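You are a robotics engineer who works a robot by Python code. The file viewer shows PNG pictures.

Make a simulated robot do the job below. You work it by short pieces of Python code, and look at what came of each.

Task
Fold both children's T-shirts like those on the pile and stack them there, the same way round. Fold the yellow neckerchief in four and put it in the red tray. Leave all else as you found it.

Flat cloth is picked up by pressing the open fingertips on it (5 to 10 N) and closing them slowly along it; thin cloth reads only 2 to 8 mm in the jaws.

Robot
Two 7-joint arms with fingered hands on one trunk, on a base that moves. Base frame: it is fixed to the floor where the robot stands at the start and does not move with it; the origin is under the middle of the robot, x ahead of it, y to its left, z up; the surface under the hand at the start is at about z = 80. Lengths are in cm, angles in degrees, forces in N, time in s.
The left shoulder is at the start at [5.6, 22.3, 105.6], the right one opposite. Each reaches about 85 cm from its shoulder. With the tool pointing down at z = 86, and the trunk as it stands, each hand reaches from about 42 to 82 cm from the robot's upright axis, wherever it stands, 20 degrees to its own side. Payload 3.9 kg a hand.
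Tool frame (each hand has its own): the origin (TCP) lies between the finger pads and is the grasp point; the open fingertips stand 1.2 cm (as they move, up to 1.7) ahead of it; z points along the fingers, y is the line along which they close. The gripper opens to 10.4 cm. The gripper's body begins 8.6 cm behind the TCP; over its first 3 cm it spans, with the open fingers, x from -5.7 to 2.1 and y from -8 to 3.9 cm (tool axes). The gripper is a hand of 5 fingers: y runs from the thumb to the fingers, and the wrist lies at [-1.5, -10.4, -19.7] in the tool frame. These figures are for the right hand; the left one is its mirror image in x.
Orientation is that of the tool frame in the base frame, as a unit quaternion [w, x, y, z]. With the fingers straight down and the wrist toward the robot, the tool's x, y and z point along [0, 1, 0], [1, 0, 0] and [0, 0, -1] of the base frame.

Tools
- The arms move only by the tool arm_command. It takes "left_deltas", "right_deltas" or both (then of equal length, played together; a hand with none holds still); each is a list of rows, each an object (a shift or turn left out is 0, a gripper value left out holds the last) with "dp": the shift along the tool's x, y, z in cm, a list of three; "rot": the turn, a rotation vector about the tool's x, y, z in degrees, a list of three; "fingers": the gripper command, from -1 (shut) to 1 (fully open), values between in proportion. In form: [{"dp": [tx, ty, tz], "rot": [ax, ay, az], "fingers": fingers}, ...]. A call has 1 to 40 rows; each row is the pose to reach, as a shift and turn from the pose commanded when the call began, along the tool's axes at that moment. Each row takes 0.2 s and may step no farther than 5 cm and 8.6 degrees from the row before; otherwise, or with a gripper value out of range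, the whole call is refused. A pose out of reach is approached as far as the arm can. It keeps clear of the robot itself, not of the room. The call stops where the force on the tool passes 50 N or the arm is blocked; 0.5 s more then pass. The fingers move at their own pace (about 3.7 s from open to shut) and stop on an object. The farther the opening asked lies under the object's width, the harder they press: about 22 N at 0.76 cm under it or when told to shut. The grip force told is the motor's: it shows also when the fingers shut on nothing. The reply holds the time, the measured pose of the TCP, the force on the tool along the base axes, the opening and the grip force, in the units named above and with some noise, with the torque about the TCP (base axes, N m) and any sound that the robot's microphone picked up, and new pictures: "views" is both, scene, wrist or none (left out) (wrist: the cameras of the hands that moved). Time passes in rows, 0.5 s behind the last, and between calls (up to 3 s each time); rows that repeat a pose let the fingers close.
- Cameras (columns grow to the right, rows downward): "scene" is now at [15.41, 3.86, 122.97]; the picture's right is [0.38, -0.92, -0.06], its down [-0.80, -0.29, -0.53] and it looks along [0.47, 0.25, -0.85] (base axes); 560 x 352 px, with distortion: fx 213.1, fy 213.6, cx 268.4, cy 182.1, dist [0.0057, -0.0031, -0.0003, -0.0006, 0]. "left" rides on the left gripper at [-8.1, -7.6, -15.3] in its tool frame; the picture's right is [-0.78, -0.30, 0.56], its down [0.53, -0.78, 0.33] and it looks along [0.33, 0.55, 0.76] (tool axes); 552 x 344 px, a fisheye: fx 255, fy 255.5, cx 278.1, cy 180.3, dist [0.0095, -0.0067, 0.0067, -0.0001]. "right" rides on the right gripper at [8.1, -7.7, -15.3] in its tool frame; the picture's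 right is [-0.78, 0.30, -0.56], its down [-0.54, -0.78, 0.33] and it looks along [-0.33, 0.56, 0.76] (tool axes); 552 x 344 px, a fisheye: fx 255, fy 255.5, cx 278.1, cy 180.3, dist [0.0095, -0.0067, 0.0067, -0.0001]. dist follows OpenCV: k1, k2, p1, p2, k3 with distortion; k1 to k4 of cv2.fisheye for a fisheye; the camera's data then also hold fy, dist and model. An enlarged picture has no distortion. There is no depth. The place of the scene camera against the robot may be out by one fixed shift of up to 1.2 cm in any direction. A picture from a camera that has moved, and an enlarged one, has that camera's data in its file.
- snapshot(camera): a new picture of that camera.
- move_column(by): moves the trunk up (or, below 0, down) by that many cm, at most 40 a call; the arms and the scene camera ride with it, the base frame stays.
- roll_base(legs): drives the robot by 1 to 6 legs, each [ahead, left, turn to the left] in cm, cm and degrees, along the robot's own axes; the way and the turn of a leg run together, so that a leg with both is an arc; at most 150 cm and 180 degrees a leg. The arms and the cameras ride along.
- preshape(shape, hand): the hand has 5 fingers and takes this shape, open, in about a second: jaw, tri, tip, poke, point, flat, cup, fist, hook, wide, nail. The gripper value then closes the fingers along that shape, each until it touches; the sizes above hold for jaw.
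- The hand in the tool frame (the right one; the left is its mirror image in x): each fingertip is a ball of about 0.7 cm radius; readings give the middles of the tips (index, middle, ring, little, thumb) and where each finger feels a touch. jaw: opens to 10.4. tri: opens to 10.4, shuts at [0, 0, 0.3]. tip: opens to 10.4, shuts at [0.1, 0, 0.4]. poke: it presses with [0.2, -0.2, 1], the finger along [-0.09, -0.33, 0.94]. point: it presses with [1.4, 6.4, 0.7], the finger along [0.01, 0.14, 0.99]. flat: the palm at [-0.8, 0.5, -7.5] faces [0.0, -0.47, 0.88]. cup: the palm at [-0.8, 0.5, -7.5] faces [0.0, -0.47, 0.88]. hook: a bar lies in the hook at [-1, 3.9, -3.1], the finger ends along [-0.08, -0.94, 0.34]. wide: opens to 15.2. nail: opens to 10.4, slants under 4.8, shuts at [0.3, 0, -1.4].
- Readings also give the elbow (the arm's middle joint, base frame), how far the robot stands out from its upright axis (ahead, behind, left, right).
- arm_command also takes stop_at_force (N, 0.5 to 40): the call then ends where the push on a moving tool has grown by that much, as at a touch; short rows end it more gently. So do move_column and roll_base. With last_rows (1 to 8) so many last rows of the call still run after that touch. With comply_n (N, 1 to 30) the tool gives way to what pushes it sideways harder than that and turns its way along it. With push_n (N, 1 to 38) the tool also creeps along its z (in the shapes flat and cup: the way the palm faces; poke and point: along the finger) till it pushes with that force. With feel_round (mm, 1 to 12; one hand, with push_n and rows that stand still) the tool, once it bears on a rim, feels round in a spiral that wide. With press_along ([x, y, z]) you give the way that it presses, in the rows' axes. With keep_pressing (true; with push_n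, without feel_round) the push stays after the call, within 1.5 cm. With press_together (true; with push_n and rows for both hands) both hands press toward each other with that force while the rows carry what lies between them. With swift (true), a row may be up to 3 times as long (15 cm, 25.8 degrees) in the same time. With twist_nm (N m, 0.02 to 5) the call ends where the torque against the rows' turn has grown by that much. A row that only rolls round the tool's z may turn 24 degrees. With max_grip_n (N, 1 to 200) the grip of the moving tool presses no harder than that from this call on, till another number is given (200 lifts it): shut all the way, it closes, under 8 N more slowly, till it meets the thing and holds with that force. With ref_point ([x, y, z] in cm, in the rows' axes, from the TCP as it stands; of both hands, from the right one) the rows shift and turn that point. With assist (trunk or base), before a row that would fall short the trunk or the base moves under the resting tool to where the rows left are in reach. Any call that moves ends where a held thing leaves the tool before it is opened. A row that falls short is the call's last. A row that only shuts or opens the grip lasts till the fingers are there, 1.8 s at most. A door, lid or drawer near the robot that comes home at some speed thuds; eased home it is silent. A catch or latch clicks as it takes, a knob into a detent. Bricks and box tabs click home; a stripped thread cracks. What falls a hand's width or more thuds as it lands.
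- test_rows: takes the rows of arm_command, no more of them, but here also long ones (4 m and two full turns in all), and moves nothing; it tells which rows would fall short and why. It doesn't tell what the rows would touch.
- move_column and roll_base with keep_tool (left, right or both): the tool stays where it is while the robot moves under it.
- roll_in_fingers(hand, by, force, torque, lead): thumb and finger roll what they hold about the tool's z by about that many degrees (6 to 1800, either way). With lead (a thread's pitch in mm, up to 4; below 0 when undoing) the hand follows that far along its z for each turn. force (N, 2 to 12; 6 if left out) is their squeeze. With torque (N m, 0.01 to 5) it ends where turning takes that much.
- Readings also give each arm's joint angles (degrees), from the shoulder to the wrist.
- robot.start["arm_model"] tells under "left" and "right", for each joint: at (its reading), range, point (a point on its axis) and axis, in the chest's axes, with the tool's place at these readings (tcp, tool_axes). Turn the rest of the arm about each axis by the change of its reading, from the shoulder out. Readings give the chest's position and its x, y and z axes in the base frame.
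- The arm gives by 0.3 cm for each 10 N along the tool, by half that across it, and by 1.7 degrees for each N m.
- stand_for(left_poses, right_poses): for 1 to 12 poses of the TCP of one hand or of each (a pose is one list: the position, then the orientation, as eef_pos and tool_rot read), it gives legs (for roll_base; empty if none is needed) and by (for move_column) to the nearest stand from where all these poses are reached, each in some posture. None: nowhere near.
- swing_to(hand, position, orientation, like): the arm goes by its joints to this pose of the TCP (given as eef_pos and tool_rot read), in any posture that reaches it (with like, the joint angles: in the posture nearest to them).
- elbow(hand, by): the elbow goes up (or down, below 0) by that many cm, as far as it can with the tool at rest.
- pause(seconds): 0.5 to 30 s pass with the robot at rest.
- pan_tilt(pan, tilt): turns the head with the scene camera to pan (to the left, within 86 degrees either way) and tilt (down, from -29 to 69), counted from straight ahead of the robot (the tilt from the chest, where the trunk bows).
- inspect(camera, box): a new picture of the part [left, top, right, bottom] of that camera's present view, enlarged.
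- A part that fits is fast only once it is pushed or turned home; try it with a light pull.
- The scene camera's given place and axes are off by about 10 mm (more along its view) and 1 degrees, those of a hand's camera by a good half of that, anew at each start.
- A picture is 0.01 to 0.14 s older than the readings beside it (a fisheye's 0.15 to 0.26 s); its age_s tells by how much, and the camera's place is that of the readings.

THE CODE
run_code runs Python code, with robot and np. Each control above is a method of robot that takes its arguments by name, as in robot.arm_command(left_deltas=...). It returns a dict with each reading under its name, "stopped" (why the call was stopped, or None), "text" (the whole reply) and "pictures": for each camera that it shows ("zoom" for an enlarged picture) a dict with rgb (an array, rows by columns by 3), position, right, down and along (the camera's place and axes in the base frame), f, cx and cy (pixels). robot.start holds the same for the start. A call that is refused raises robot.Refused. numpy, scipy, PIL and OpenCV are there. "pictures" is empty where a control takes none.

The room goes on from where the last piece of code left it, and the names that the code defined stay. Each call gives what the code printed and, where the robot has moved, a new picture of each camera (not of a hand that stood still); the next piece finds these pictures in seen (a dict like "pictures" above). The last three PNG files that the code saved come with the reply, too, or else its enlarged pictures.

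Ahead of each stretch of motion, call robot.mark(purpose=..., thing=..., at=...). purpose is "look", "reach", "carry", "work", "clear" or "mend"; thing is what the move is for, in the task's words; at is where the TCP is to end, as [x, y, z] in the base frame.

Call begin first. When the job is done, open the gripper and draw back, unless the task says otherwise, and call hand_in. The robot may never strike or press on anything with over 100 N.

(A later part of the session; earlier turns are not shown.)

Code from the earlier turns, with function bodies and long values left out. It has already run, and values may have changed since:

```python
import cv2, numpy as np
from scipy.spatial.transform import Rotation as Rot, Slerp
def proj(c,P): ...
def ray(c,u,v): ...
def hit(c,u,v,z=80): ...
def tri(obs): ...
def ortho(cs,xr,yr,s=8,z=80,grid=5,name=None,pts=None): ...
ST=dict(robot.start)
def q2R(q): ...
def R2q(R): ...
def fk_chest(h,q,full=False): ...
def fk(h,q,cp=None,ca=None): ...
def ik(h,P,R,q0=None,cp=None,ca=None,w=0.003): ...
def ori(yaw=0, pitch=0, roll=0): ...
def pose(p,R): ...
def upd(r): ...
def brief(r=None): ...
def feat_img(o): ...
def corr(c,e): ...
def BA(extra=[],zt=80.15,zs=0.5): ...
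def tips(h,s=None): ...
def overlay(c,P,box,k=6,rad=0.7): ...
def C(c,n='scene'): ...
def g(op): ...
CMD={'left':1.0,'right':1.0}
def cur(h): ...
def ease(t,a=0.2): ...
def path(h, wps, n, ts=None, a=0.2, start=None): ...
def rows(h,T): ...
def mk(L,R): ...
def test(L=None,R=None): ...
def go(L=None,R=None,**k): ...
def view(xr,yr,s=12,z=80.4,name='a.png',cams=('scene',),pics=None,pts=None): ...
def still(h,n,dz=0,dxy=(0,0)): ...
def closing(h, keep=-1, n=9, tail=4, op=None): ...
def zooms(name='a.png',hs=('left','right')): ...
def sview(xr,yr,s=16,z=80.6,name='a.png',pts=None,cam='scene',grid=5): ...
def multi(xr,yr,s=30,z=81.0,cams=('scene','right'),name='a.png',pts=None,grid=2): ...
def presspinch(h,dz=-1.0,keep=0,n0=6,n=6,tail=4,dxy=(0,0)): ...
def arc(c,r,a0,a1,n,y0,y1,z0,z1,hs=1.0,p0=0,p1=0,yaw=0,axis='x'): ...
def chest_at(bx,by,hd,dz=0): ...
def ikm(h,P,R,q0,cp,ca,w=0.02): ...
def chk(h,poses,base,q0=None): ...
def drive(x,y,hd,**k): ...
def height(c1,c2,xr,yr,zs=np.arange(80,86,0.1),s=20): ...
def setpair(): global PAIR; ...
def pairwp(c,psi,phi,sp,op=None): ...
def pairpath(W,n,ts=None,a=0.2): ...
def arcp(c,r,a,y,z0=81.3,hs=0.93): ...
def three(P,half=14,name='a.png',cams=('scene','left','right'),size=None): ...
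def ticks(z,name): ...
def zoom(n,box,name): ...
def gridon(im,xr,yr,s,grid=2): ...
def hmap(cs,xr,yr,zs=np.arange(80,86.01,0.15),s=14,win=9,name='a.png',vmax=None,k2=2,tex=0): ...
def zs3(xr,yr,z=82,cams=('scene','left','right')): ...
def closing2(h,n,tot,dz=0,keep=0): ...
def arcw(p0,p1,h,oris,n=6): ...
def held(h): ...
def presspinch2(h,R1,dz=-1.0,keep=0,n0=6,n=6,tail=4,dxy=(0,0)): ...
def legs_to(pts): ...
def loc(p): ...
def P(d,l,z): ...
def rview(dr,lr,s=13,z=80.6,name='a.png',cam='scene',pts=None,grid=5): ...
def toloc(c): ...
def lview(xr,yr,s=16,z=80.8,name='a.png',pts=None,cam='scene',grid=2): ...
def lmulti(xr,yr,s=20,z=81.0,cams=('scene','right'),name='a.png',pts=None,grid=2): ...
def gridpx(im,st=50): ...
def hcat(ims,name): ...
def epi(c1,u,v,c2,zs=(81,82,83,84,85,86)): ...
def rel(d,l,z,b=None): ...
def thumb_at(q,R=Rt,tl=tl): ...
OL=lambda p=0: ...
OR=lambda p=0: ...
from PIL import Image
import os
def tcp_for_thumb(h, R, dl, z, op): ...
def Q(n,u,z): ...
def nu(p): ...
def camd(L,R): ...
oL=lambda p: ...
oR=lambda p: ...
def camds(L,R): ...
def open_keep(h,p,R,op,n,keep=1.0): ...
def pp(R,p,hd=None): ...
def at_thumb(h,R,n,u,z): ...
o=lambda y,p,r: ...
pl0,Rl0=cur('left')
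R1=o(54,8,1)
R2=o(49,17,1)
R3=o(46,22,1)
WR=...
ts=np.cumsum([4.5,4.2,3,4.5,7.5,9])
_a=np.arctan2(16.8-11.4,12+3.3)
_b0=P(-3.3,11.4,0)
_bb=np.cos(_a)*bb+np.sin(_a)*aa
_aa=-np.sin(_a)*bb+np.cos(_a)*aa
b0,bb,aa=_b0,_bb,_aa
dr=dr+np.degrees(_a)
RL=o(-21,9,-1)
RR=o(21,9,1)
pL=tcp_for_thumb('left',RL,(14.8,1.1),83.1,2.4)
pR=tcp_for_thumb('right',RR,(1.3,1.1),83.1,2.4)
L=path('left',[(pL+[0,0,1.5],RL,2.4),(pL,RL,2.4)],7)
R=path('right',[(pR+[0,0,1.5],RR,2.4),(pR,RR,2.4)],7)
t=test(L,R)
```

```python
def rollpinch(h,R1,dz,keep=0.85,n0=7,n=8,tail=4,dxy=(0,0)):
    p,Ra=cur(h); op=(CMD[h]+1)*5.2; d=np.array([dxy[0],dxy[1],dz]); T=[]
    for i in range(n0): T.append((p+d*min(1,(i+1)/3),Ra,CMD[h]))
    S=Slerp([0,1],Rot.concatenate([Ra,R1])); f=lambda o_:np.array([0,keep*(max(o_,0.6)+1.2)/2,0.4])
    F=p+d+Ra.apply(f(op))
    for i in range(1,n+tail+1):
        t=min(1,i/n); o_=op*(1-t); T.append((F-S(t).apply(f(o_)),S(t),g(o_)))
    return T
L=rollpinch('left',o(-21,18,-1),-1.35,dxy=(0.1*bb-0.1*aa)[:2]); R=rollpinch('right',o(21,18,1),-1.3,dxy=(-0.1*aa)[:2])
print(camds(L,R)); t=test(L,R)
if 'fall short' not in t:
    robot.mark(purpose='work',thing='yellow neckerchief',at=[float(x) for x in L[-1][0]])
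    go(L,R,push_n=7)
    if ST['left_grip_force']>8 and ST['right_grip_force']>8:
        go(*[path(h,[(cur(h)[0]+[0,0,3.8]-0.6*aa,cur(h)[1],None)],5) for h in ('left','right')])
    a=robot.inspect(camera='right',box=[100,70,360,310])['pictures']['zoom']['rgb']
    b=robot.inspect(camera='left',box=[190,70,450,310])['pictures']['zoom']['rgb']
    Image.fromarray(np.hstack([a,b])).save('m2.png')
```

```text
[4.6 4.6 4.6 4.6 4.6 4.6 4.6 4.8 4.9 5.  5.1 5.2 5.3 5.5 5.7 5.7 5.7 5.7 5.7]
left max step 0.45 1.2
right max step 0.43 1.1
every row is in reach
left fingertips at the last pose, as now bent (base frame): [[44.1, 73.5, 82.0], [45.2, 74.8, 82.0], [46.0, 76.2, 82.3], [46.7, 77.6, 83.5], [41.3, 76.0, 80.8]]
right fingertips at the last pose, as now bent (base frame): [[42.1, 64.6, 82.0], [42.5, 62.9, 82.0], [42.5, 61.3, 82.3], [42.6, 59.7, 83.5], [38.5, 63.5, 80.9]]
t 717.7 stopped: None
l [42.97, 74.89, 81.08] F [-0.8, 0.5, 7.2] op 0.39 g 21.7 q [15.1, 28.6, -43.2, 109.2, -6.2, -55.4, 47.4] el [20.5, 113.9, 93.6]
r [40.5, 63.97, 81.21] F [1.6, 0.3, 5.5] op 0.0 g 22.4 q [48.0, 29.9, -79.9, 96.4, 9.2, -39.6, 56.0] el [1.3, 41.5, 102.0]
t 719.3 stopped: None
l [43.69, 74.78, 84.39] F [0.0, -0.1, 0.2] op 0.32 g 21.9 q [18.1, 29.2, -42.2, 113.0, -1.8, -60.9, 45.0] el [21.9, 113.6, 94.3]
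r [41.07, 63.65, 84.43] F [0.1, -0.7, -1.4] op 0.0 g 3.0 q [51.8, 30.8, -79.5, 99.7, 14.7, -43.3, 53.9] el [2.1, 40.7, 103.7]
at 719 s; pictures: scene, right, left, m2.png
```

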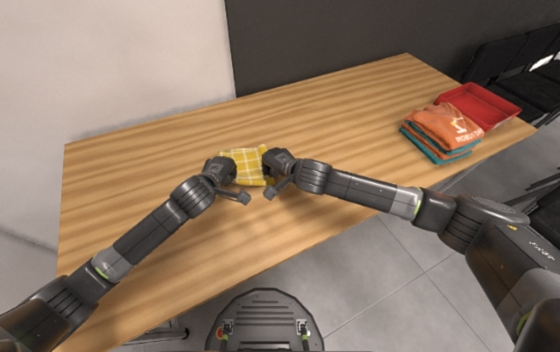

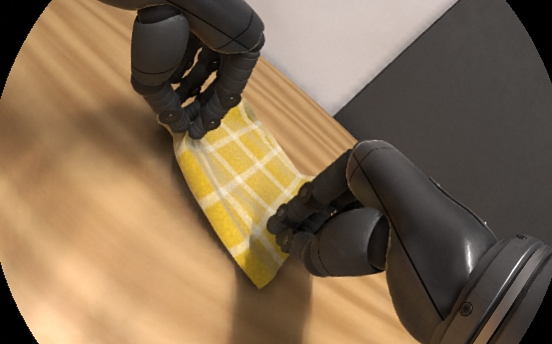

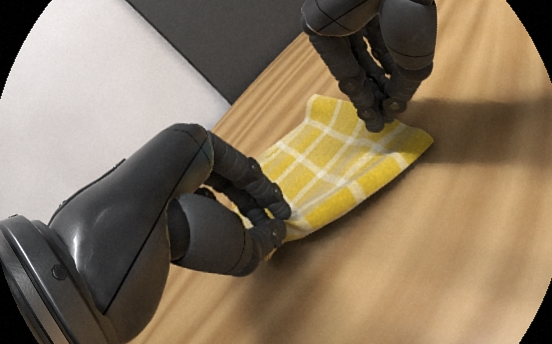

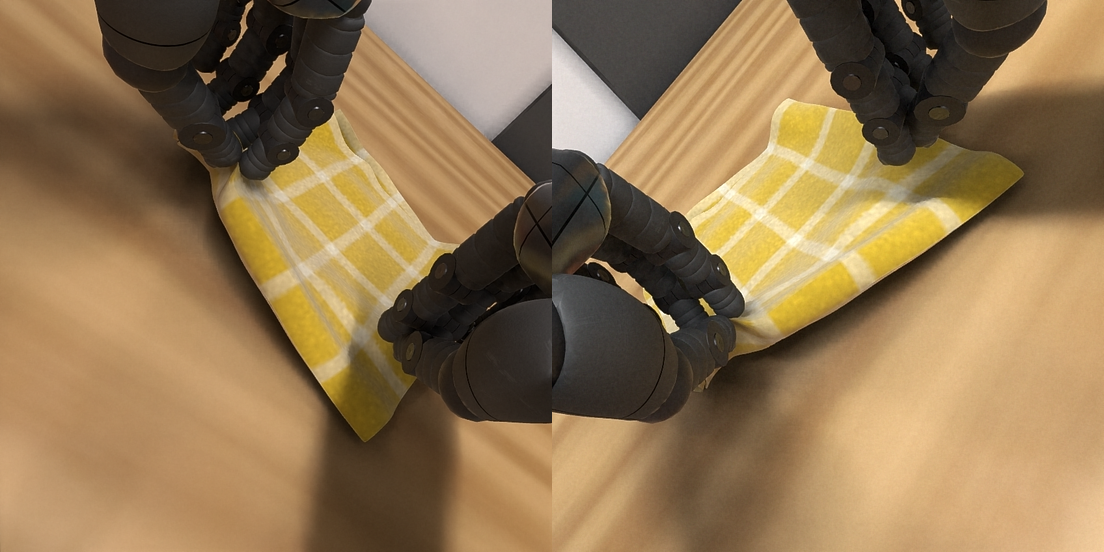

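```python
for h in ('left','right'): print(h,np.round([loc(t) for t in tips(h)],1))
pts=[loc(t)[:2] for h in ('left','right') for t in tips(h)]
cs=lmulti((-3,21),(-20,4),s=24,z=80.6,cams=('scene','left','right'),name='m1.png',grid=2,pts=pts)
Image.open('m1.png').save('m3.png'); os.remove('m1.png')
a=robot.inspect(camera='right',box=[140,100,240,200])['pictures']['zoom']['rgb']
b=robot.inspect(camera='left',box=[240,180,340,280])['pictures']['zoom']['rgb']
Image.fromarray(np.hstack([a,b])).save('m2.png')
Image.fromarray(robot.inspect(camera='scene',box=[205,135,295,200])['pictures']['zoom']['rgb']).save('m4.png')
```

```text
left [[12.7 -3.  84.3]
 [14.5 -3.5 84.4]
 [16.3 -3.6 84.3]
 [17.6 -4.  85.6]
 [13.8 -2.1 84.3]]
right [[ 3.2 -2.4 84.1]
 [ 1.3 -3.  84.1]
 [-0.1 -3.4 84.4]
 [-1.5 -3.9 85.7]
 [ 2.1 -2.1 84.3]]
at 719 s; pictures: m3.png, m2.png, m4.png
```

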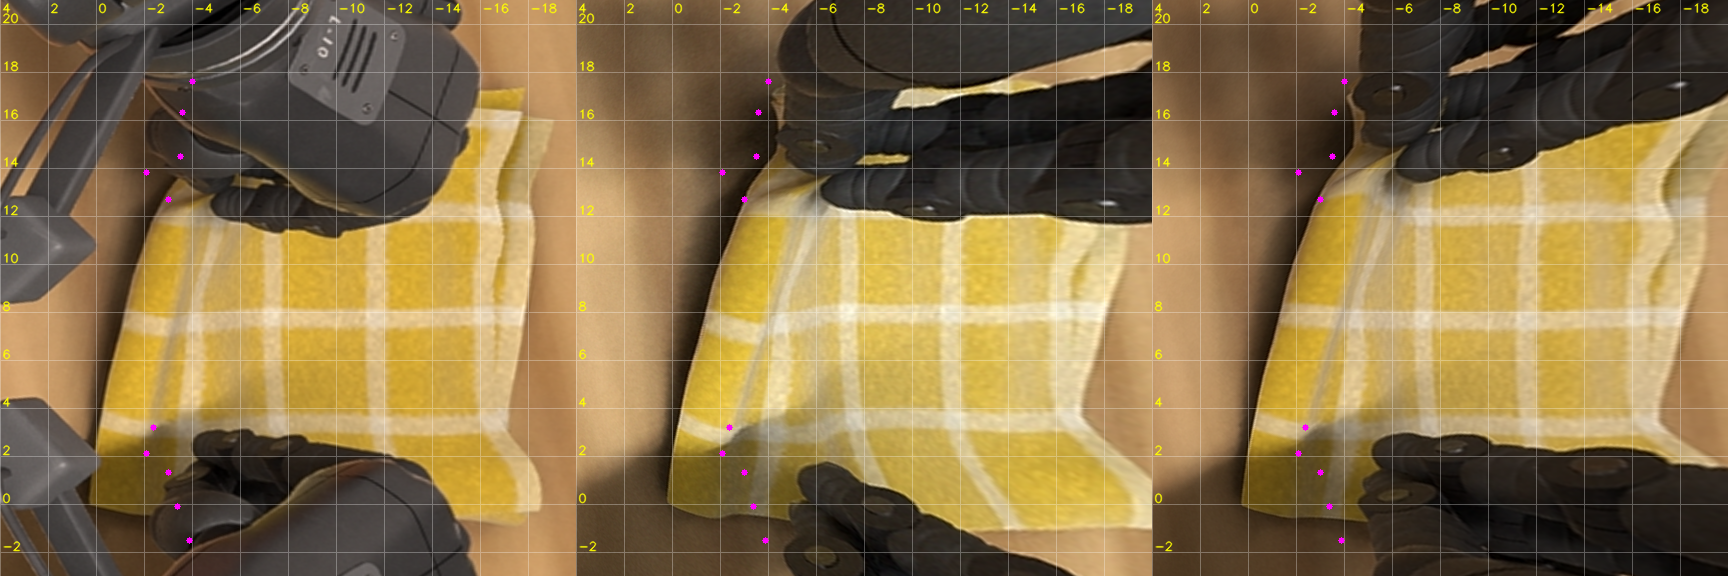

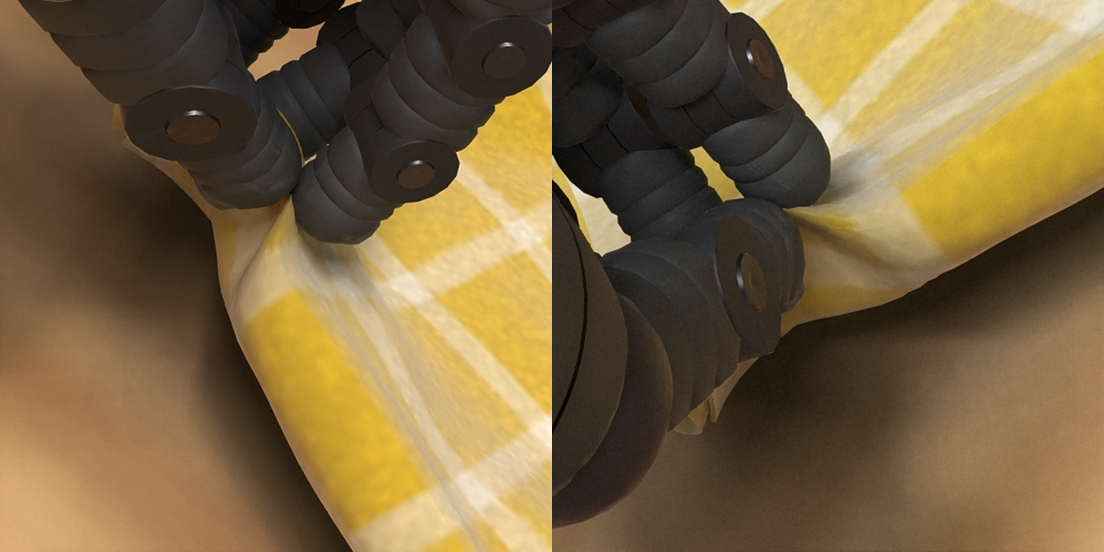

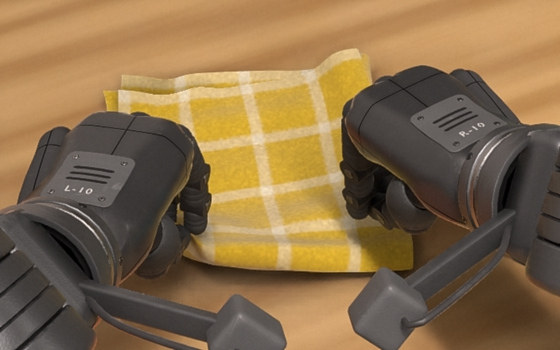

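```python
def tcp_thumb3(h,R,n,u,z,op):
    t=np.array([0,-(op+1.2)/2,0.12]); return P(n,u,z)-R.apply(t)
RR=o(14,38,0)
pR=tcp_thumb3('right',RR,2.8,2.0,81.3,3.8); print(loc(pR))
pl0,Rl0=cur('left')
R=path('right',[(P(2.5,-0.5,85.2),o(17,28,1),2.6),(pR+[0,0,1.3],RR,3.8),(pR,RR,3.8)],12,ts=[5,9.5,12])
L=path('left',[(pl0+[0,0,2.6]-0.6*bb-0.8*aa,Rl0,None)],12)
print(camds(L,R)); t=test(L,R)
if 'fall short' not in t and camds(L,R).min()>3.9:
    robot.mark(purpose='mend',thing='yellow neckerchief',at=[float(x) for x in pR])
    go(L,R,stop_at_force=6)
    for h in ('left','right'): print(h,np.round([loc(t) for t in tips(h)],1))
    pts=[loc(t)[:2] for h in ('left','right') for t in tips(h)]
    cs=lmulti((-3,21),(-12,4),s=24,z=82,cams=('scene','left','right'),name='m1.png',grid=2,pts=pts)
    Image.open('m1.png').save('m3.png'); os.remove('m1.png')
    a=robot.inspect(camera='right',box=[100,70,360,310])['pictures']['zoom']['rgb']
    b=robot.inspect(camera='left',box=[190,70,450,310])['pictures']['zoom']['rgb']
    Image.fromarray(np.hstack([a,b])).save('m2.png')
```

```text
[ 3.3  0.2 82.9]
[ 5.5  5.5  5.6  6.   6.4  7.   7.8  8.9  9.9 10.6 11.1 11.3]
left max step 0.29 0.0
right max step 0.58 3.0
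every row is in reach
left fingertips at the last pose, as now bent (base frame): [[44.8, 72.8, 86.9], [45.7, 74.3, 86.9], [46.2, 76.1, 86.9], [46.9, 77.3, 88.2], [44.2, 74.0, 86.9]]
right fingertips at the last pose, as now bent (base frame): [[39.7, 65.9, 82.8], [39.6, 63.9, 82.8], [39.3, 62.3, 83.1], [38.9, 60.8, 84.2], [39.0, 64.8, 82.8]]
t 722.5 stopped: None
l [44.28, 73.98, 86.96] F [-0.2, -0.3, 0.1] op 0.32 g 21.2 q [21.3, 28.2, -41.6, 114.2, 0.9, -64.8, 43.3] el [23.2, 112.5, 94.7]
r [39.03, 65.03, 82.98] F [0.3, -1.6, -1.8] op 3.73 g 0.0 q [26.5, 28.3, -66.5, 101.9, -34.8, -38.3, 75.3] el [-5.8, 45.6, 95.3]
left [[12.1 -3.7 86.9]
 [13.8 -4.3 86.9]
 [15.6 -4.3 86.9]
 [17.  -4.8 88.2]
 [13.1 -2.9 86.9]]
right [[ 4.4 -1.9 84.3]
 [ 2.7 -2.4 84.3]
 [ 1.1 -2.6 84.6]
 [-0.6 -2.3 85.7]
 [ 2.8  2.  81.1]]
at 723 s; pictures: scene, right, left, m3.png, m2.png
```

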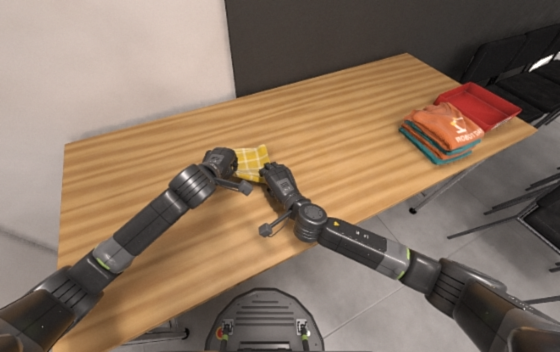

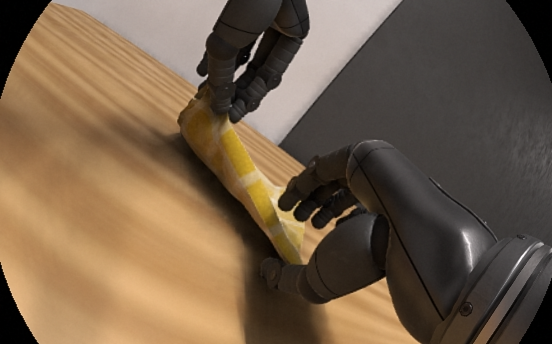

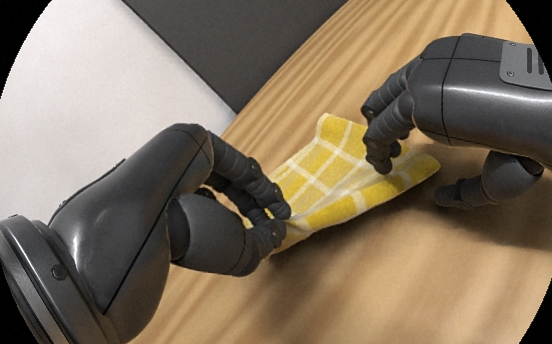

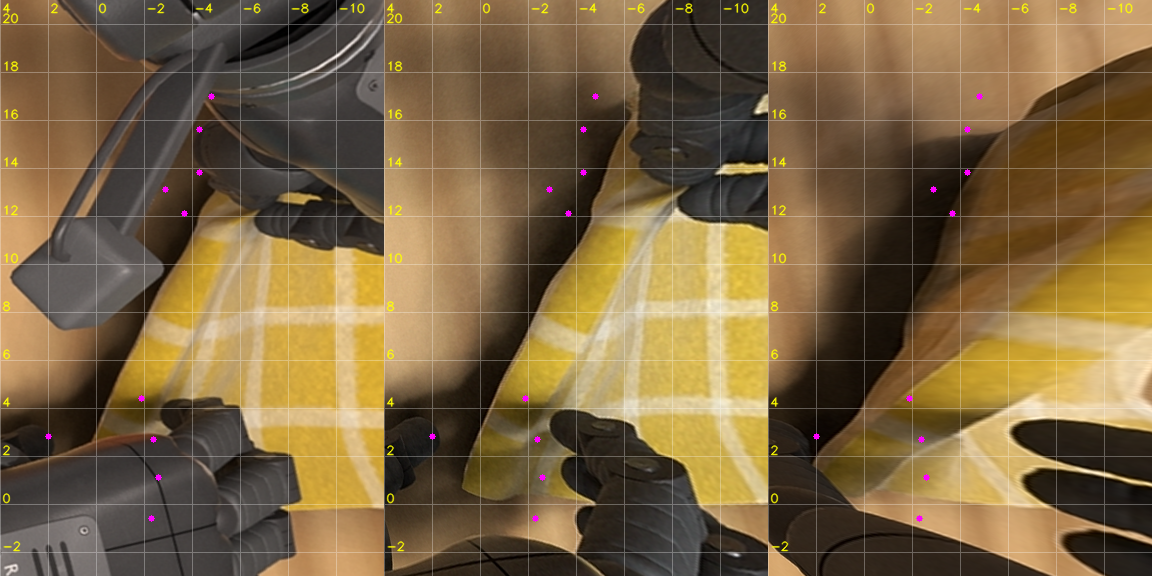

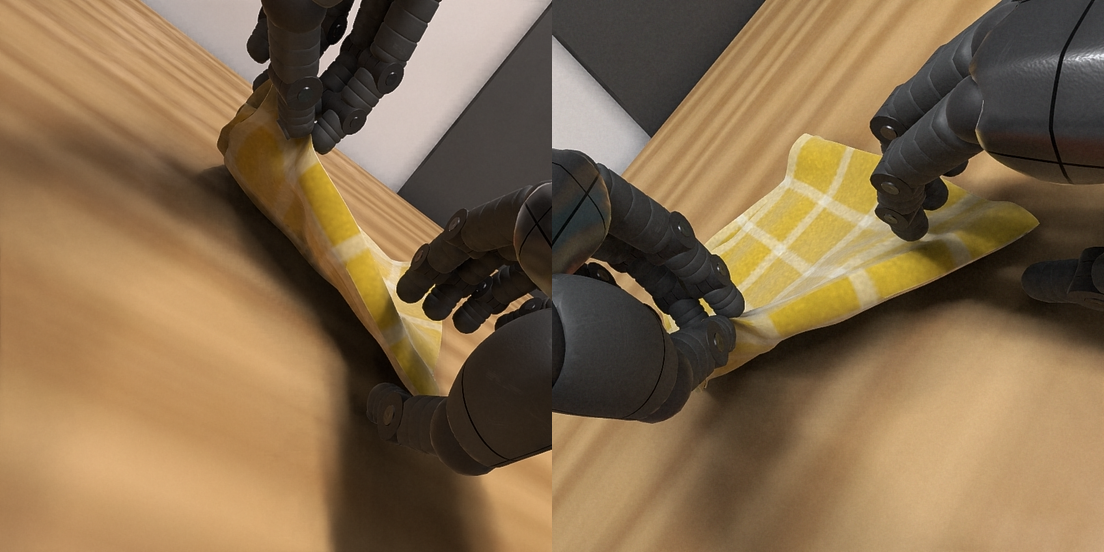

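```python
Image.fromarray(robot.inspect(camera='right',box=[160,70,260,170])['pictures']['zoom']['rgb']).save('m4.png')
def scoop(h,R,W,n1=6,n2=8,tail=4):
    # W: thumb places (n,u,z) for the way in and for the shut hand
    op=(CMD[h]+1)*5.2
    T=path(h,[(tcp_thumb3(h,R,*w,op),R,None) for w in W[:-1]],n1)
    a,b=np.array(W[-2],float),np.array(W[-1],float)
    for i in range(1,n2+tail+1):
        t=min(1,i/n2); o_=op*(1-t); T.append((tcp_thumb3(h,R,*(a+(b-a)*t),max(o_,0.3)),R,g(o_)))
    return T
R=scoop('right',RR,[(2.6,0.8,80.95),(2.4,-0.9,80.95),(2.4,-1.1,81.4)],n2=10)
t=test(None,R)
if 'fall short' not in t:
    robot.mark(purpose='work',thing='yellow neckerchief',at=[float(x) for x in R[-1][0]])
    go(None,R)
    a=robot.inspect(camera='right',box=[140,70,360,310])['pictures']['zoom']['rgb']
    b=robot.inspect(camera='left',box=[240,70,490,290])['pictures']['zoom']['rgb']
    Image.fromarray(np.hstack([a,b])).save('m2.png')
```

```text
right max step 0.62 0.0
every row is in reach
right fingertips at the last pose, as now bent (base frame): [[42.9, 64.6, 83.2], [42.9, 62.9, 83.2], [42.8, 61.3, 83.6], [42.1, 59.7, 84.6], [38.7, 63.9, 80.0]]
t 726.9 stopped: None
l [44.31, 73.98, 86.97] F [-0.4, -0.5, 0.0] op 0.32 g 21.8 q [21.3, 28.2, -41.6, 114.2, 0.9, -64.8, 43.3] el [23.2, 112.5, 94.7]
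r [40.56, 64.02, 81.91] F [0.7, -1.2, -1.4] op 0.53 g 21.7 q [27.6, 27.2, -66.0, 97.1, -35.8, -35.0, 77.3] el [-5.0, 45.9, 95.4]
at 727 s; pictures: scene, right, m4.png, m2.png
```

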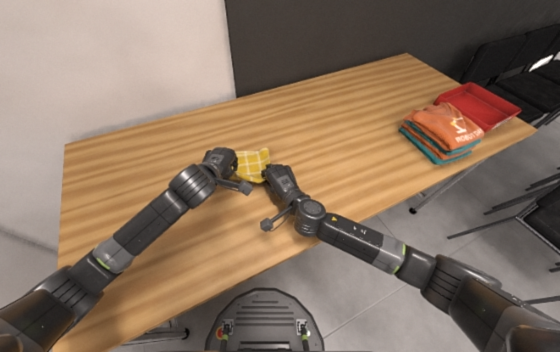

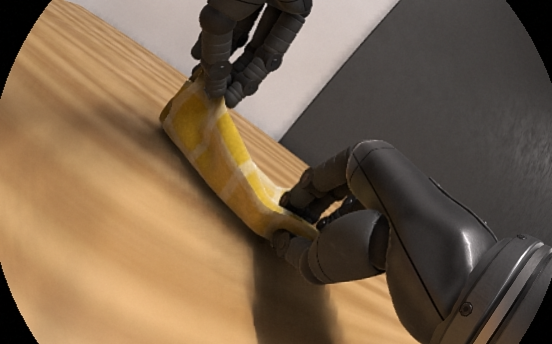

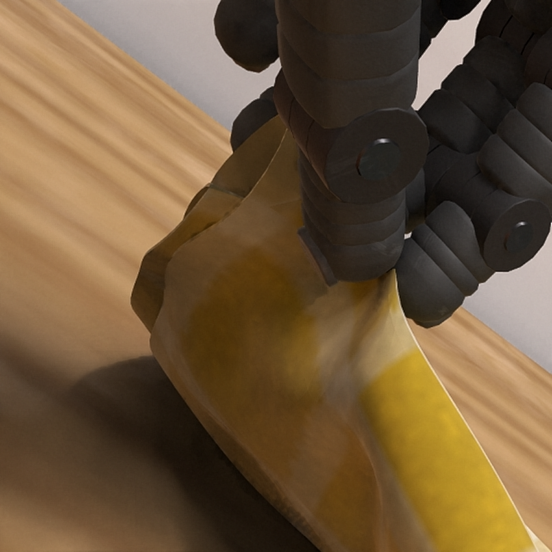

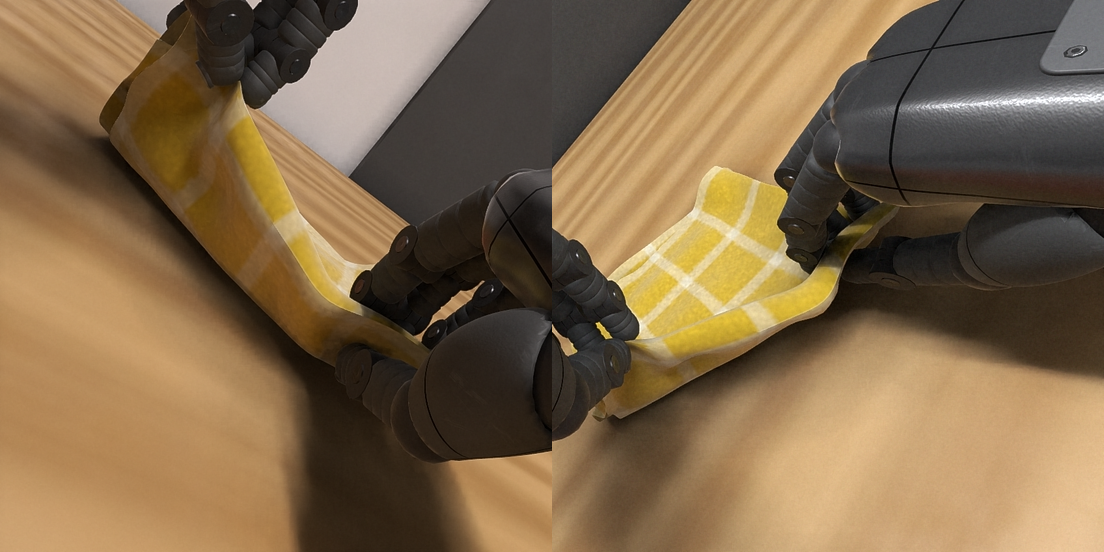

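```python
pr0,Rr0=cur('right'); pl0,Rl0=cur('left'); print(loc(pr0),loc(pl0))
RL=o(-16,38,0)
pL=tcp_thumb3('left',RL,13.8,2.0,81.3,3.8)
L=path('left',[(P(13.5,-2.3,83.6),Rl0,0),(P(13.6,-1.8,83.8),o(-20,20,-1),1.8),(P(13.6,-0.3,84.8),o(-18,30,0),3.2),(pL+[0,0,0.9],RL,3.8),(pL,RL,3.8)],20,ts=[5,9.5,14,18,20])
R=path('right',[(pr0+[0,0,1.5]-0.2*aa,Rr0,0),(pr0+[0,0,2.3]-0.4*aa,Rr0,0),(pr0+[0,0,5.0]-1.2*aa+0.5*bb,o(16,36,-4),0)],20,ts=[5,10,20])
print(camds(L,R)); t=test(L,R)
if 'fall short' not in t and camds(L,R).min()>3.9:
    robot.mark(purpose='mend',thing='yellow neckerchief',at=[float(x) for x in pL])
    go(L,R)
    for h in ('left','right'): print(h,np.round([loc(t) for t in tips(h)],1))
    pts=[loc(t)[:2] for h in ('left','right') for t in tips(h)]
    cs=lmulti((-3,21),(-12,4),s=24,z=82,cams=('scene','left','right'),name='m1.png',grid=2,pts=pts)
    Image.open('m1.png').save('m3.png'); os.remove('m1.png')
    a=robot.inspect(camera='right',box=[100,70,360,310])['pictures']['zoom']['rgb']
    b=robot.inspect(camera='left',box=[190,70,450,310])['pictures']['zoom']['rgb']
    Image.fromarray(np.hstack([a,b])).save('m2.png')
```

```text
[ 2.6 -1.6 81.9] [13.1 -3.  87. ]
[11.3 10.7  9.8  8.7  7.8  7.3  7.   6.7  6.4  5.9  5.1  4.5  4.   3.5  3.5  4.1  4.7  5.1  5.4  5.5]
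left max step 0.95 2.9
right max step 0.4 0.5
every row is in reach
left fingertips at the last pose, as now bent (base frame): [[41.8, 73.7, 83.2], [42.6, 75.4, 83.2], [42.9, 77.1, 83.0], [43.0, 78.6, 84.2], [41.2, 74.9, 82.9]]
right fingertips at the last pose, as now bent (base frame): [[42.9, 64.9, 87.1], [42.8, 63.1, 87.2], [42.3, 61.5, 87.3], [41.8, 60.0, 88.5], [41.6, 64.3, 86.6]]
at 727 s; pictures: scene
```

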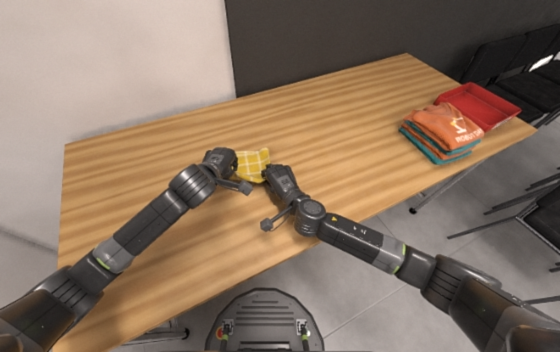

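```python
RL=o(-21,38,0)
pL=tcp_thumb3('left',RL,14.0,2.0,81.3,3.8)
L=path('left',[(P(13.5,-2.3,83.6),Rl0,0),(P(13.6,-1.8,83.8),o(-22,20,-1),1.8),(P(13.7,-0.3,84.8),o(-22,30,0),3.2),(pL+[0,0,0.9],RL,3.8),(pL,RL,3.8)],20,ts=[5,9.5,14,18,20])
R=path('right',[(pr0+[0,0,1.5]-0.2*aa,o(15,38,0),0),(pr0+[0,0,2.3]-0.4*aa,o(17,38,0),0),(pr0+[0,0,5.0]-1.2*aa+0.5*bb,o(18,37,-2),0)],20,ts=[5,10,20])
print(camds(L,R)); t=test(L,R)
if 'fall short' not in t and camds(L,R).min()>3.9:
    robot.mark(purpose='mend',thing='yellow neckerchief',at=[float(x) for x in pL])
    go(L,R)
    for h in ('left','right'): print(h,np.round([loc(t) for t in tips(h)],1))
    pts=[loc(t)[:2] for h in ('left','right') for t in tips(h)]
    cs=lmulti((-3,21),(-12,4),s=24,z=82,cams=('scene','left','right'),name='m1.png',grid=2,pts=pts)
    Image.open('m1.png').save('m3.png'); os.remove('m1.png')
    a=robot.inspect(camera='right',box=[100,70,360,310])['pictures']['zoom']['rgb']
    b=robot.inspect(camera='left',box=[190,70,450,310])['pictures']['zoom']['rgb']
    Image.fromarray(np.hstack([a,b])).save('m2.png')
```

```text
[11.3 10.7  9.9  8.8  7.9  7.5  7.3  7.3  7.2  7.   6.5  6.2  5.9  5.7  5.6  6.   6.4  6.6  6.8  6.9]
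left max step 0.95 2.8
right max step 0.4 0.5
every row is in reach
left fingertips at the last pose, as now bent (base frame): [[41.7, 73.7, 83.2], [42.6, 75.3, 83.2], [43.0, 77.0, 83.0], [43.3, 78.5, 84.2], [41.1, 74.9, 82.9]]
right fingertips at the last pose, as now bent (base frame): [[42.9, 65.0, 87.2], [42.8, 63.2, 87.2], [42.5, 61.5, 87.3], [42.0, 59.9, 88.4], [41.6, 64.3, 86.6]]
t 731.7 stopped: None
l [41.18, 74.9, 82.93] F [0.0, -0.4, 0.7] op 3.73 g 0.1 q [-0.1, 24.3, -37.6, 111.4, -39.7, -38.4, 60.8] el [12.7, 115.2, 91.4]
r [41.84, 64.23, 86.94] F [0.5, -1.4, -1.9] op 0.41 g 22.2 q [36.4, 29.5, -69.4, 102.9, -21.7, -39.1, 68.7] el [-2.4, 43.4, 98.2]
left [[11.9 -1.7 84.2]
 [13.5 -2.3 84.1]
 [15.2 -2.8 84.5]
 [16.8 -2.7 85.6]
 [14.   2.  81.1]]
right [[ 4.2 -3.5 87.1]
 [ 2.3 -4.  87.2]
 [ 0.6 -3.9 87.4]
 [-1.  -3.7 88.4]
 [ 3.  -2.6 86.7]]
at 732 s; pictures: scene, right, left, m3.png, m2.png
```

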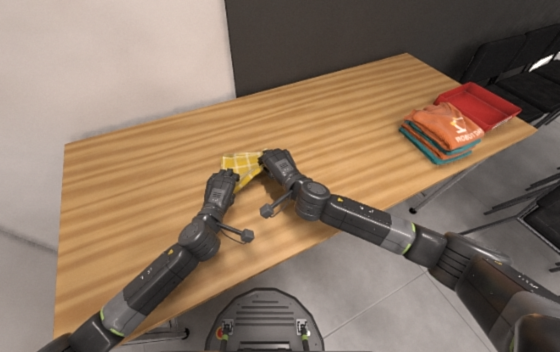

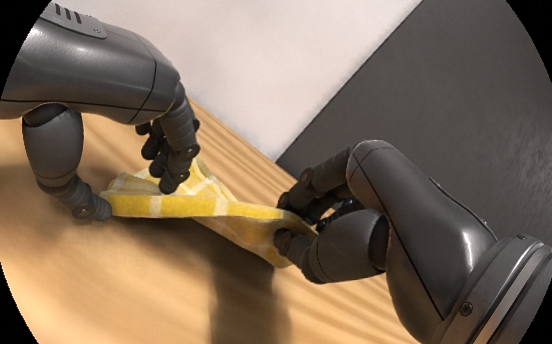

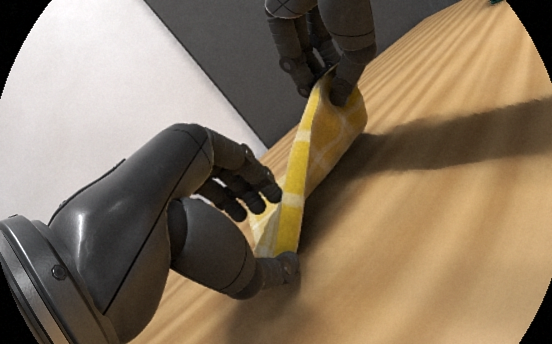

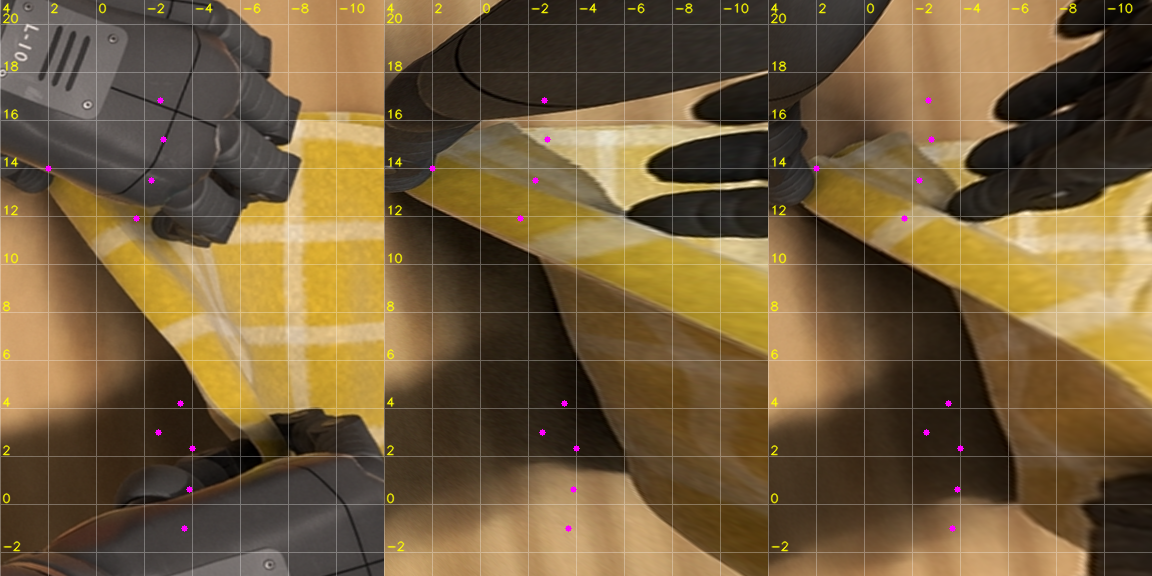

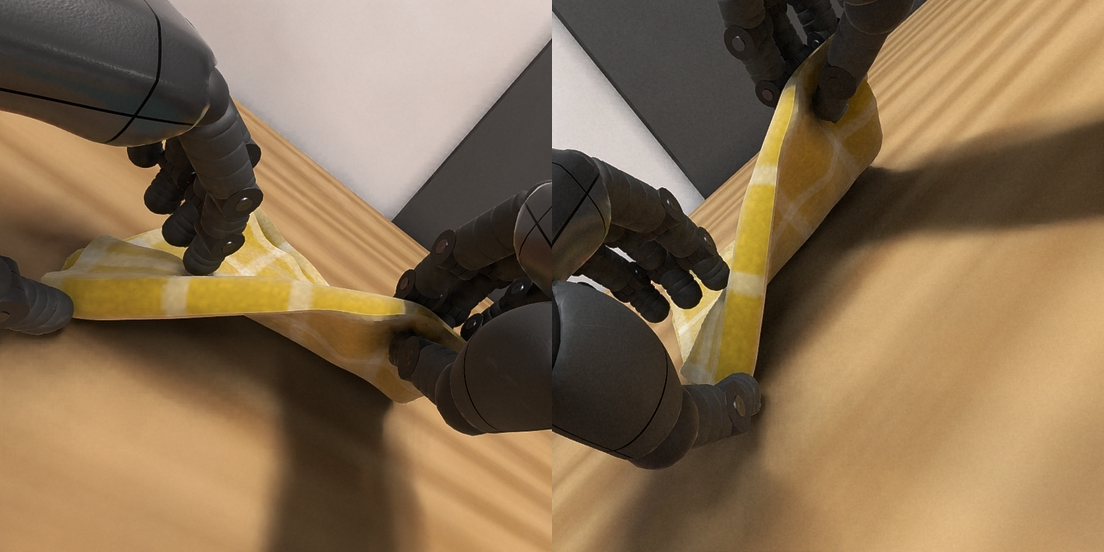

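```python
cr=C(robot.inspect(camera='right',box=[80,150,200,250])['pictures']['zoom'],'right')
cl=C(robot.inspect(camera='left',box=[230,170,350,290])['pictures']['zoom'],'left')
Image.fromarray(np.hstack([cr['rgb'],cl['rgb']])).save('m2.png')
```

```text
at 732 s; pictures: m2.png
```

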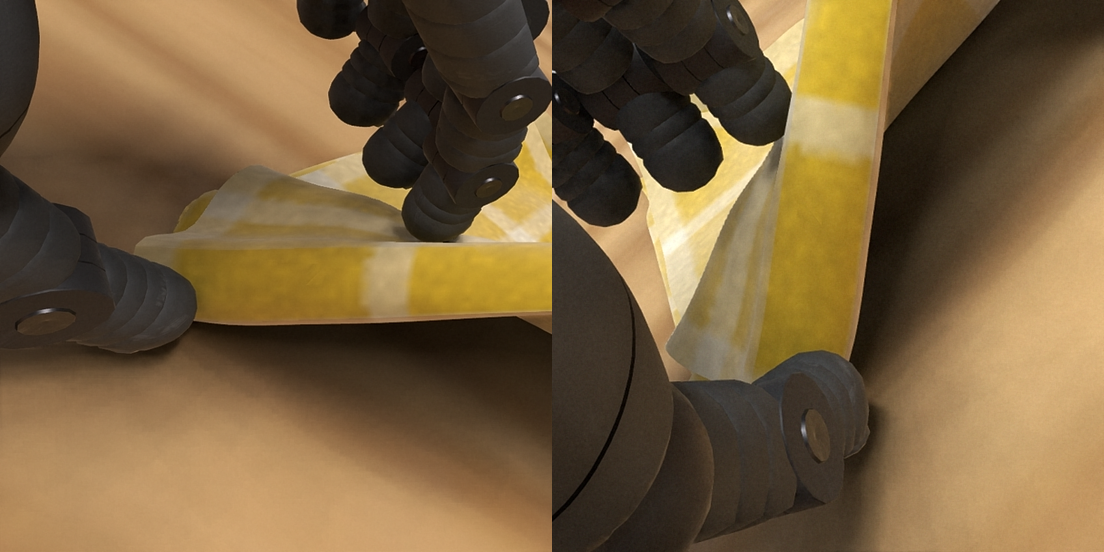

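```python
for a,b in [((362,318),(326,162)),((409,316),(332,107)),((366,246),(233,152)),((150,305),(268,400)),((255,168),(118,345))]:
    p,e=tri([(cr,*a),(cl,*b)]); print(np.round(loc(p),1),np.round(e,2))
for uv in [(180,222),(205,195),(140,245),(200,322),(360,152)]:
    print(uv,[np.round(loc(hit(cr,*uv,z=z)),1) for z in (80.4,81,81.6)])
cs=lmulti((-3,21),(-20,4),s=24,z=80.6,cams=('scene','right'),name='m1.png',grid=2)
Image.open('m1.png').save('m3.png'); os.remove('m1.png')
Image.fromarray(robot.inspect(camera='scene',box=[205,135,295,200])['pictures']['zoom']['rgb']).save('m4.png')
Image.fromarray(robot.inspect(camera='right',box=[90,160,150,215])['pictures']['zoom']['rgb']).save('m2.png')
```

```text
[10.8  1.1 83.1] [0.12 0.12]
[10.1  0.9 83.6] [0.12 0.12]
[11.8  0.5 83.9] [0.17 0.17]
[13.9  1.8 80.9] [0.13 0.13]
[16.1 -2.8 81.2] [0.14 0.14]
(180, 222) [array([15.6, -0.7, 80.4]), array([15.2, -0. , 81. ]), array([14.8,  0.6, 81.6])]
(205, 195) [array([16.1, -1.8, 80.4]), array([15.7, -1.1, 81. ]), array([15.3, -0.4, 81.6])]
(140, 245) [array([15.4,  0.5, 80.4]), array([15. ,  1.1, 81. ]), array([14.6,  1.7, 81.6])]
(200, 322) [array([13.2,  1. , 80.4]), array([12.9,  1.6, 81. ]), array([12.7,  2.2, 81.6])]
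(360, 152) [array([16.2, -7.3, 80.4]), array([15.7, -6.3, 81. ]), array([15.3, -5.4, 81.6])]
at 732 s; pictures: m3.png, m4.png, m2.png
```

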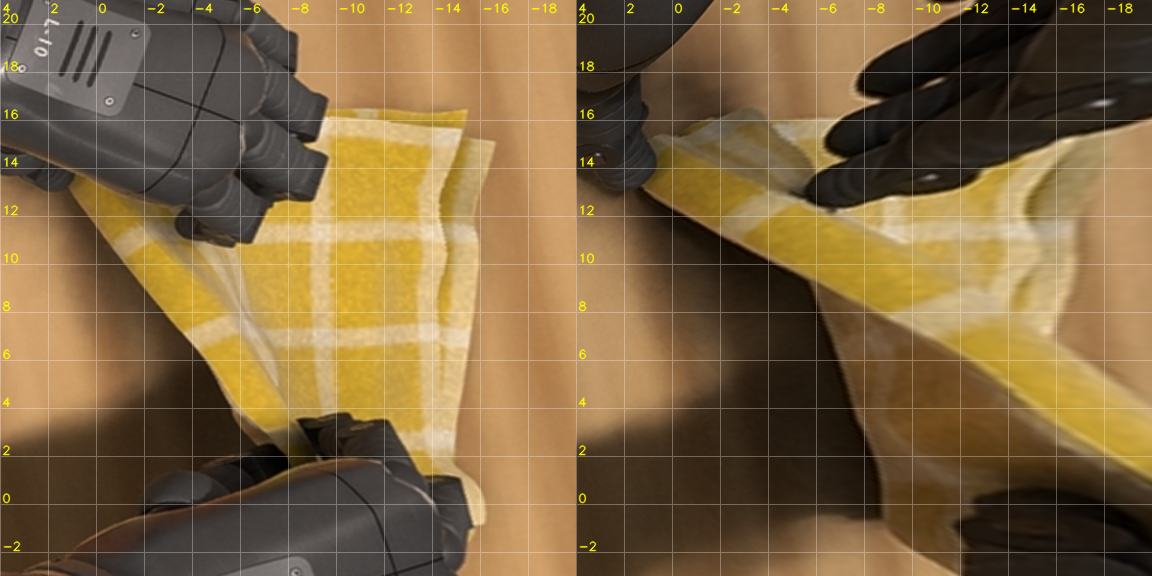

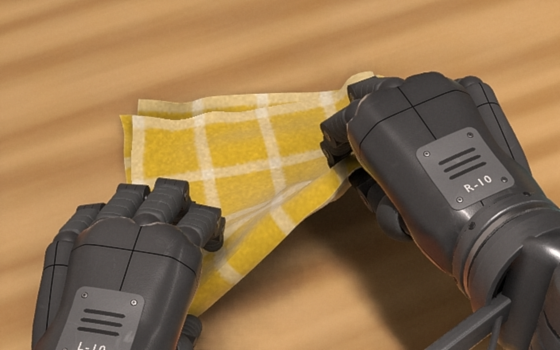

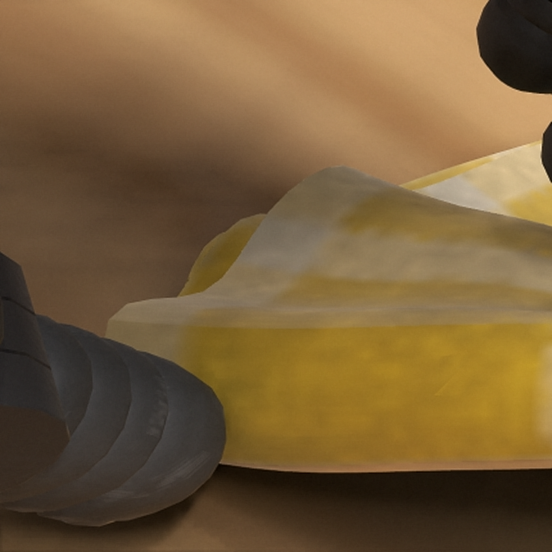

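```python
RL=o(-21,38,0)
W=[((12.7,2.7,81.0),4.8),((12.0,1.0,80.95),5.0),((12.4,-0.7,81.1),5.0),((13.3,-1.4,81.8),4.6)]
L=path('left',[(tcp_thumb3('left',RL,*w,op),RL,op) for w,op in W],12)
a,b=np.array(W[-1][0]),np.array((13.6,-1.5,82.2))
for i in range(1,15):
    t=min(1,i/11); o_=4.6*(1-t); L.append((tcp_thumb3('left',RL,*(a+(b-a)*t),max(o_,0.3)),RL,g(o_)))
Rh=[(cur('right')[0],cur('right')[1],CMD['right'])]*len(L)
print(camds(L,Rh)); t=test(L,None)
if 'fall short' not in t and camds(L,Rh).min()>3.9:
    robot.mark(purpose='work',thing='yellow neckerchief',at=[float(x) for x in L[-1][0]])
    go(L,None)
    a=robot.inspect(camera='right',box=[60,110,300,290])['pictures']['zoom']['rgb']
    b=robot.inspect(camera='left',box=[190,70,400,310])['pictures']['zoom']['rgb']
    Image.fromarray(np.hstack([a,b])).save('m2.png')
```

```text
[6.9 6.7 6.3 6.  5.4 5.  4.9 4.8 4.8 4.9 5.  5.1 5.2 5.3 5.4 5.5 5.7 5.8 5.9 6.1 6.2 6.4 6.4 6.4 6.4 6.4]
left max step 0.77 0.1
every row is in reach
left fingertips at the last pose, as now bent (base frame): [[45.0, 72.7, 84.0], [45.9, 74.1, 84.0], [46.8, 75.6, 84.3], [47.1, 77.2, 85.5], [41.9, 75.5, 80.9]]
t 737.3 stopped: None
l [43.37, 74.44, 82.78] F [-0.2, -0.7, 0.9] op 0.55 g 21.6 q [3.3, 24.7, -37.7, 108.0, -37.6, -37.0, 61.9] el [14.4, 114.6, 91.6]
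r [41.93, 64.21, 86.86] F [0.4, -0.7, -2.6] op 0.41 g 21.9 q [36.3, 29.4, -69.4, 102.5, -21.8, -38.8, 68.8] el [-2.4, 43.4, 98.2]
at 737 s; pictures: scene, left, m2.png
```

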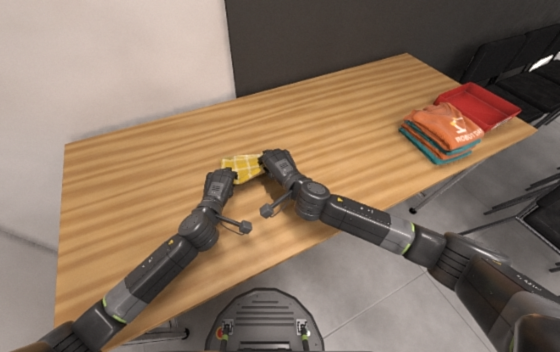

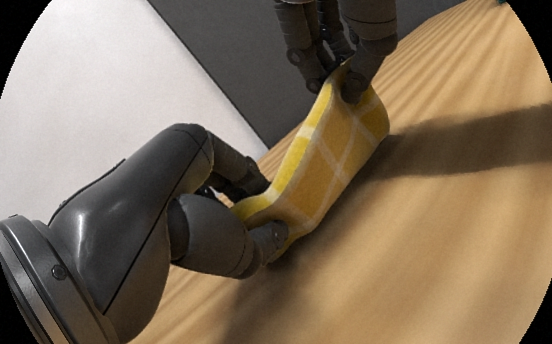

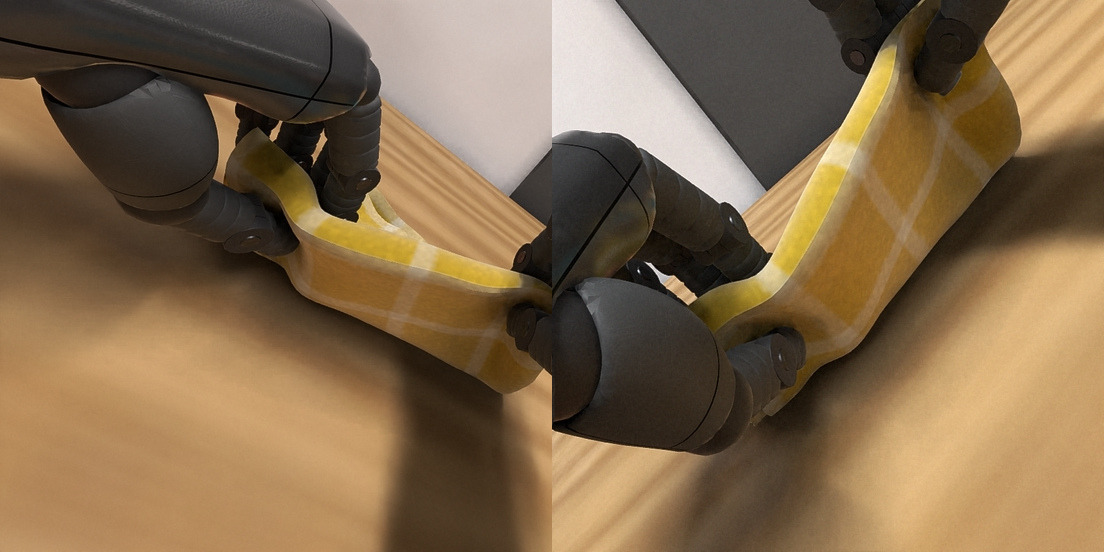

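```python
def hp(c,psi,pitch,sp=10.9,dz=1.0,op=0,spl=21):
    c=np.array(c,float); lft=np.array([-np.sin(np.radians(psi)),np.cos(np.radians(psi)),0])
    return ((c+lft*sp/2-[0,0,dz/2],pp(ori(psi-spl,25,-2),pitch-25,psi),op),(c-lft*sp/2+[0,0,dz/2],pp(ori(psi+spl,25,2),pitch-25,psi),op))
def hpath(W,n,ts=None,a=0.2):
    w=[hp(*x) if not isinstance(x,dict) else hp(**x) for x in W]
    if ts is None:
        c=[(cur('left')[0]+cur('right')[0])/2]+[(x[0][0]+x[1][0])/2 for x in w]; ts=np.cumsum([max(np.linalg.norm(c[i+1]-c[i]),1) for i in range(len(W))])
    return path('left',[x[0] for x in w],n,ts,a),path('right',[x[1] for x in w],n,ts,a)
cc=rel(61,-1,109); print(cc,loc(cc))
W=[(P(8.3,-3.8,89.3),dr+2,34),(P(8.3,-7.5,94.5),dr+1,30),(P(8.0,-10.5,100.5),dr+1,27),(cc,-10,25)]
L,R=hpath(W,24)
print(camds(L,R),[round(float(np.linalg.norm(a[0]-b[0])),1) for a,b in zip(L,R)]); t=test(L,R)
if 'fall short' not in t and camds(L,R).min()>3.9:
    robot.mark(purpose='carry',thing='yellow neckerchief',at=[float(x) for x in L[-1][0]])
    go(L,R)
    Image.fromarray(robot.inspect(camera='scene',box=[200,20,360,200])['pictures']['zoom']['rgb']).save('m4.png')
```

```text
[ 50.53  57.99 109.  ] [ -1.1 -12.7 109. ]
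[6.3 6.1 6.  6.1 6.4 6.6 6.6 6.6 6.5 6.5 6.5 6.5 6.5 6.5 6.5 6.5 6.5 6.5 6.5 6.5 6.5 6.5 6.5 6.5] [11.1, 11.0, 10.9, 10.8, 10.9, 11.0, 11.0, 11.0, 11.0, 10.9, 10.9, 11.0, 11.0, 10.9, 10.9, 10.9, 10.9, 10.9, 10.9, 10.9, 10.9, 10.9, 10.9, 10.9]
left max step 1.85 1.6
right max step 1.72 2.5
every row is in reach
left fingertips at the last pose, as now bent (base frame): [[52.3, 62.2, 108.5], [53.0, 63.8, 108.5], [53.4, 65.5, 108.5], [54.0, 66.9, 109.7], [51.3, 63.4, 108.3]]
right fingertips at the last pose, as now bent (base frame): [[50.3, 53.6, 109.6], [50.7, 51.7, 109.6], [50.4, 50.0, 109.6], [50.5, 48.3, 110.7], [49.3, 52.5, 109.4]]
t 743.3 stopped: None
l [51.59, 63.35, 108.45] F [-0.2, -0.9, -0.2] op 0.53 g 21.6 q [54.0, 12.3, -40.5, 101.7, 8.4, -82.7, 39.6] el [33.2, 98.3, 103.7]
r [49.58, 52.58, 109.49] F [0.1, -0.6, -1.7] op 0.41 g 22.2 q [88.8, 38.1, -85.0, 89.3, 67.1, -33.7, 26.0] el [4.3, 35.7, 121.0]
at 743 s; pictures: scene, right, left, m4.png
```

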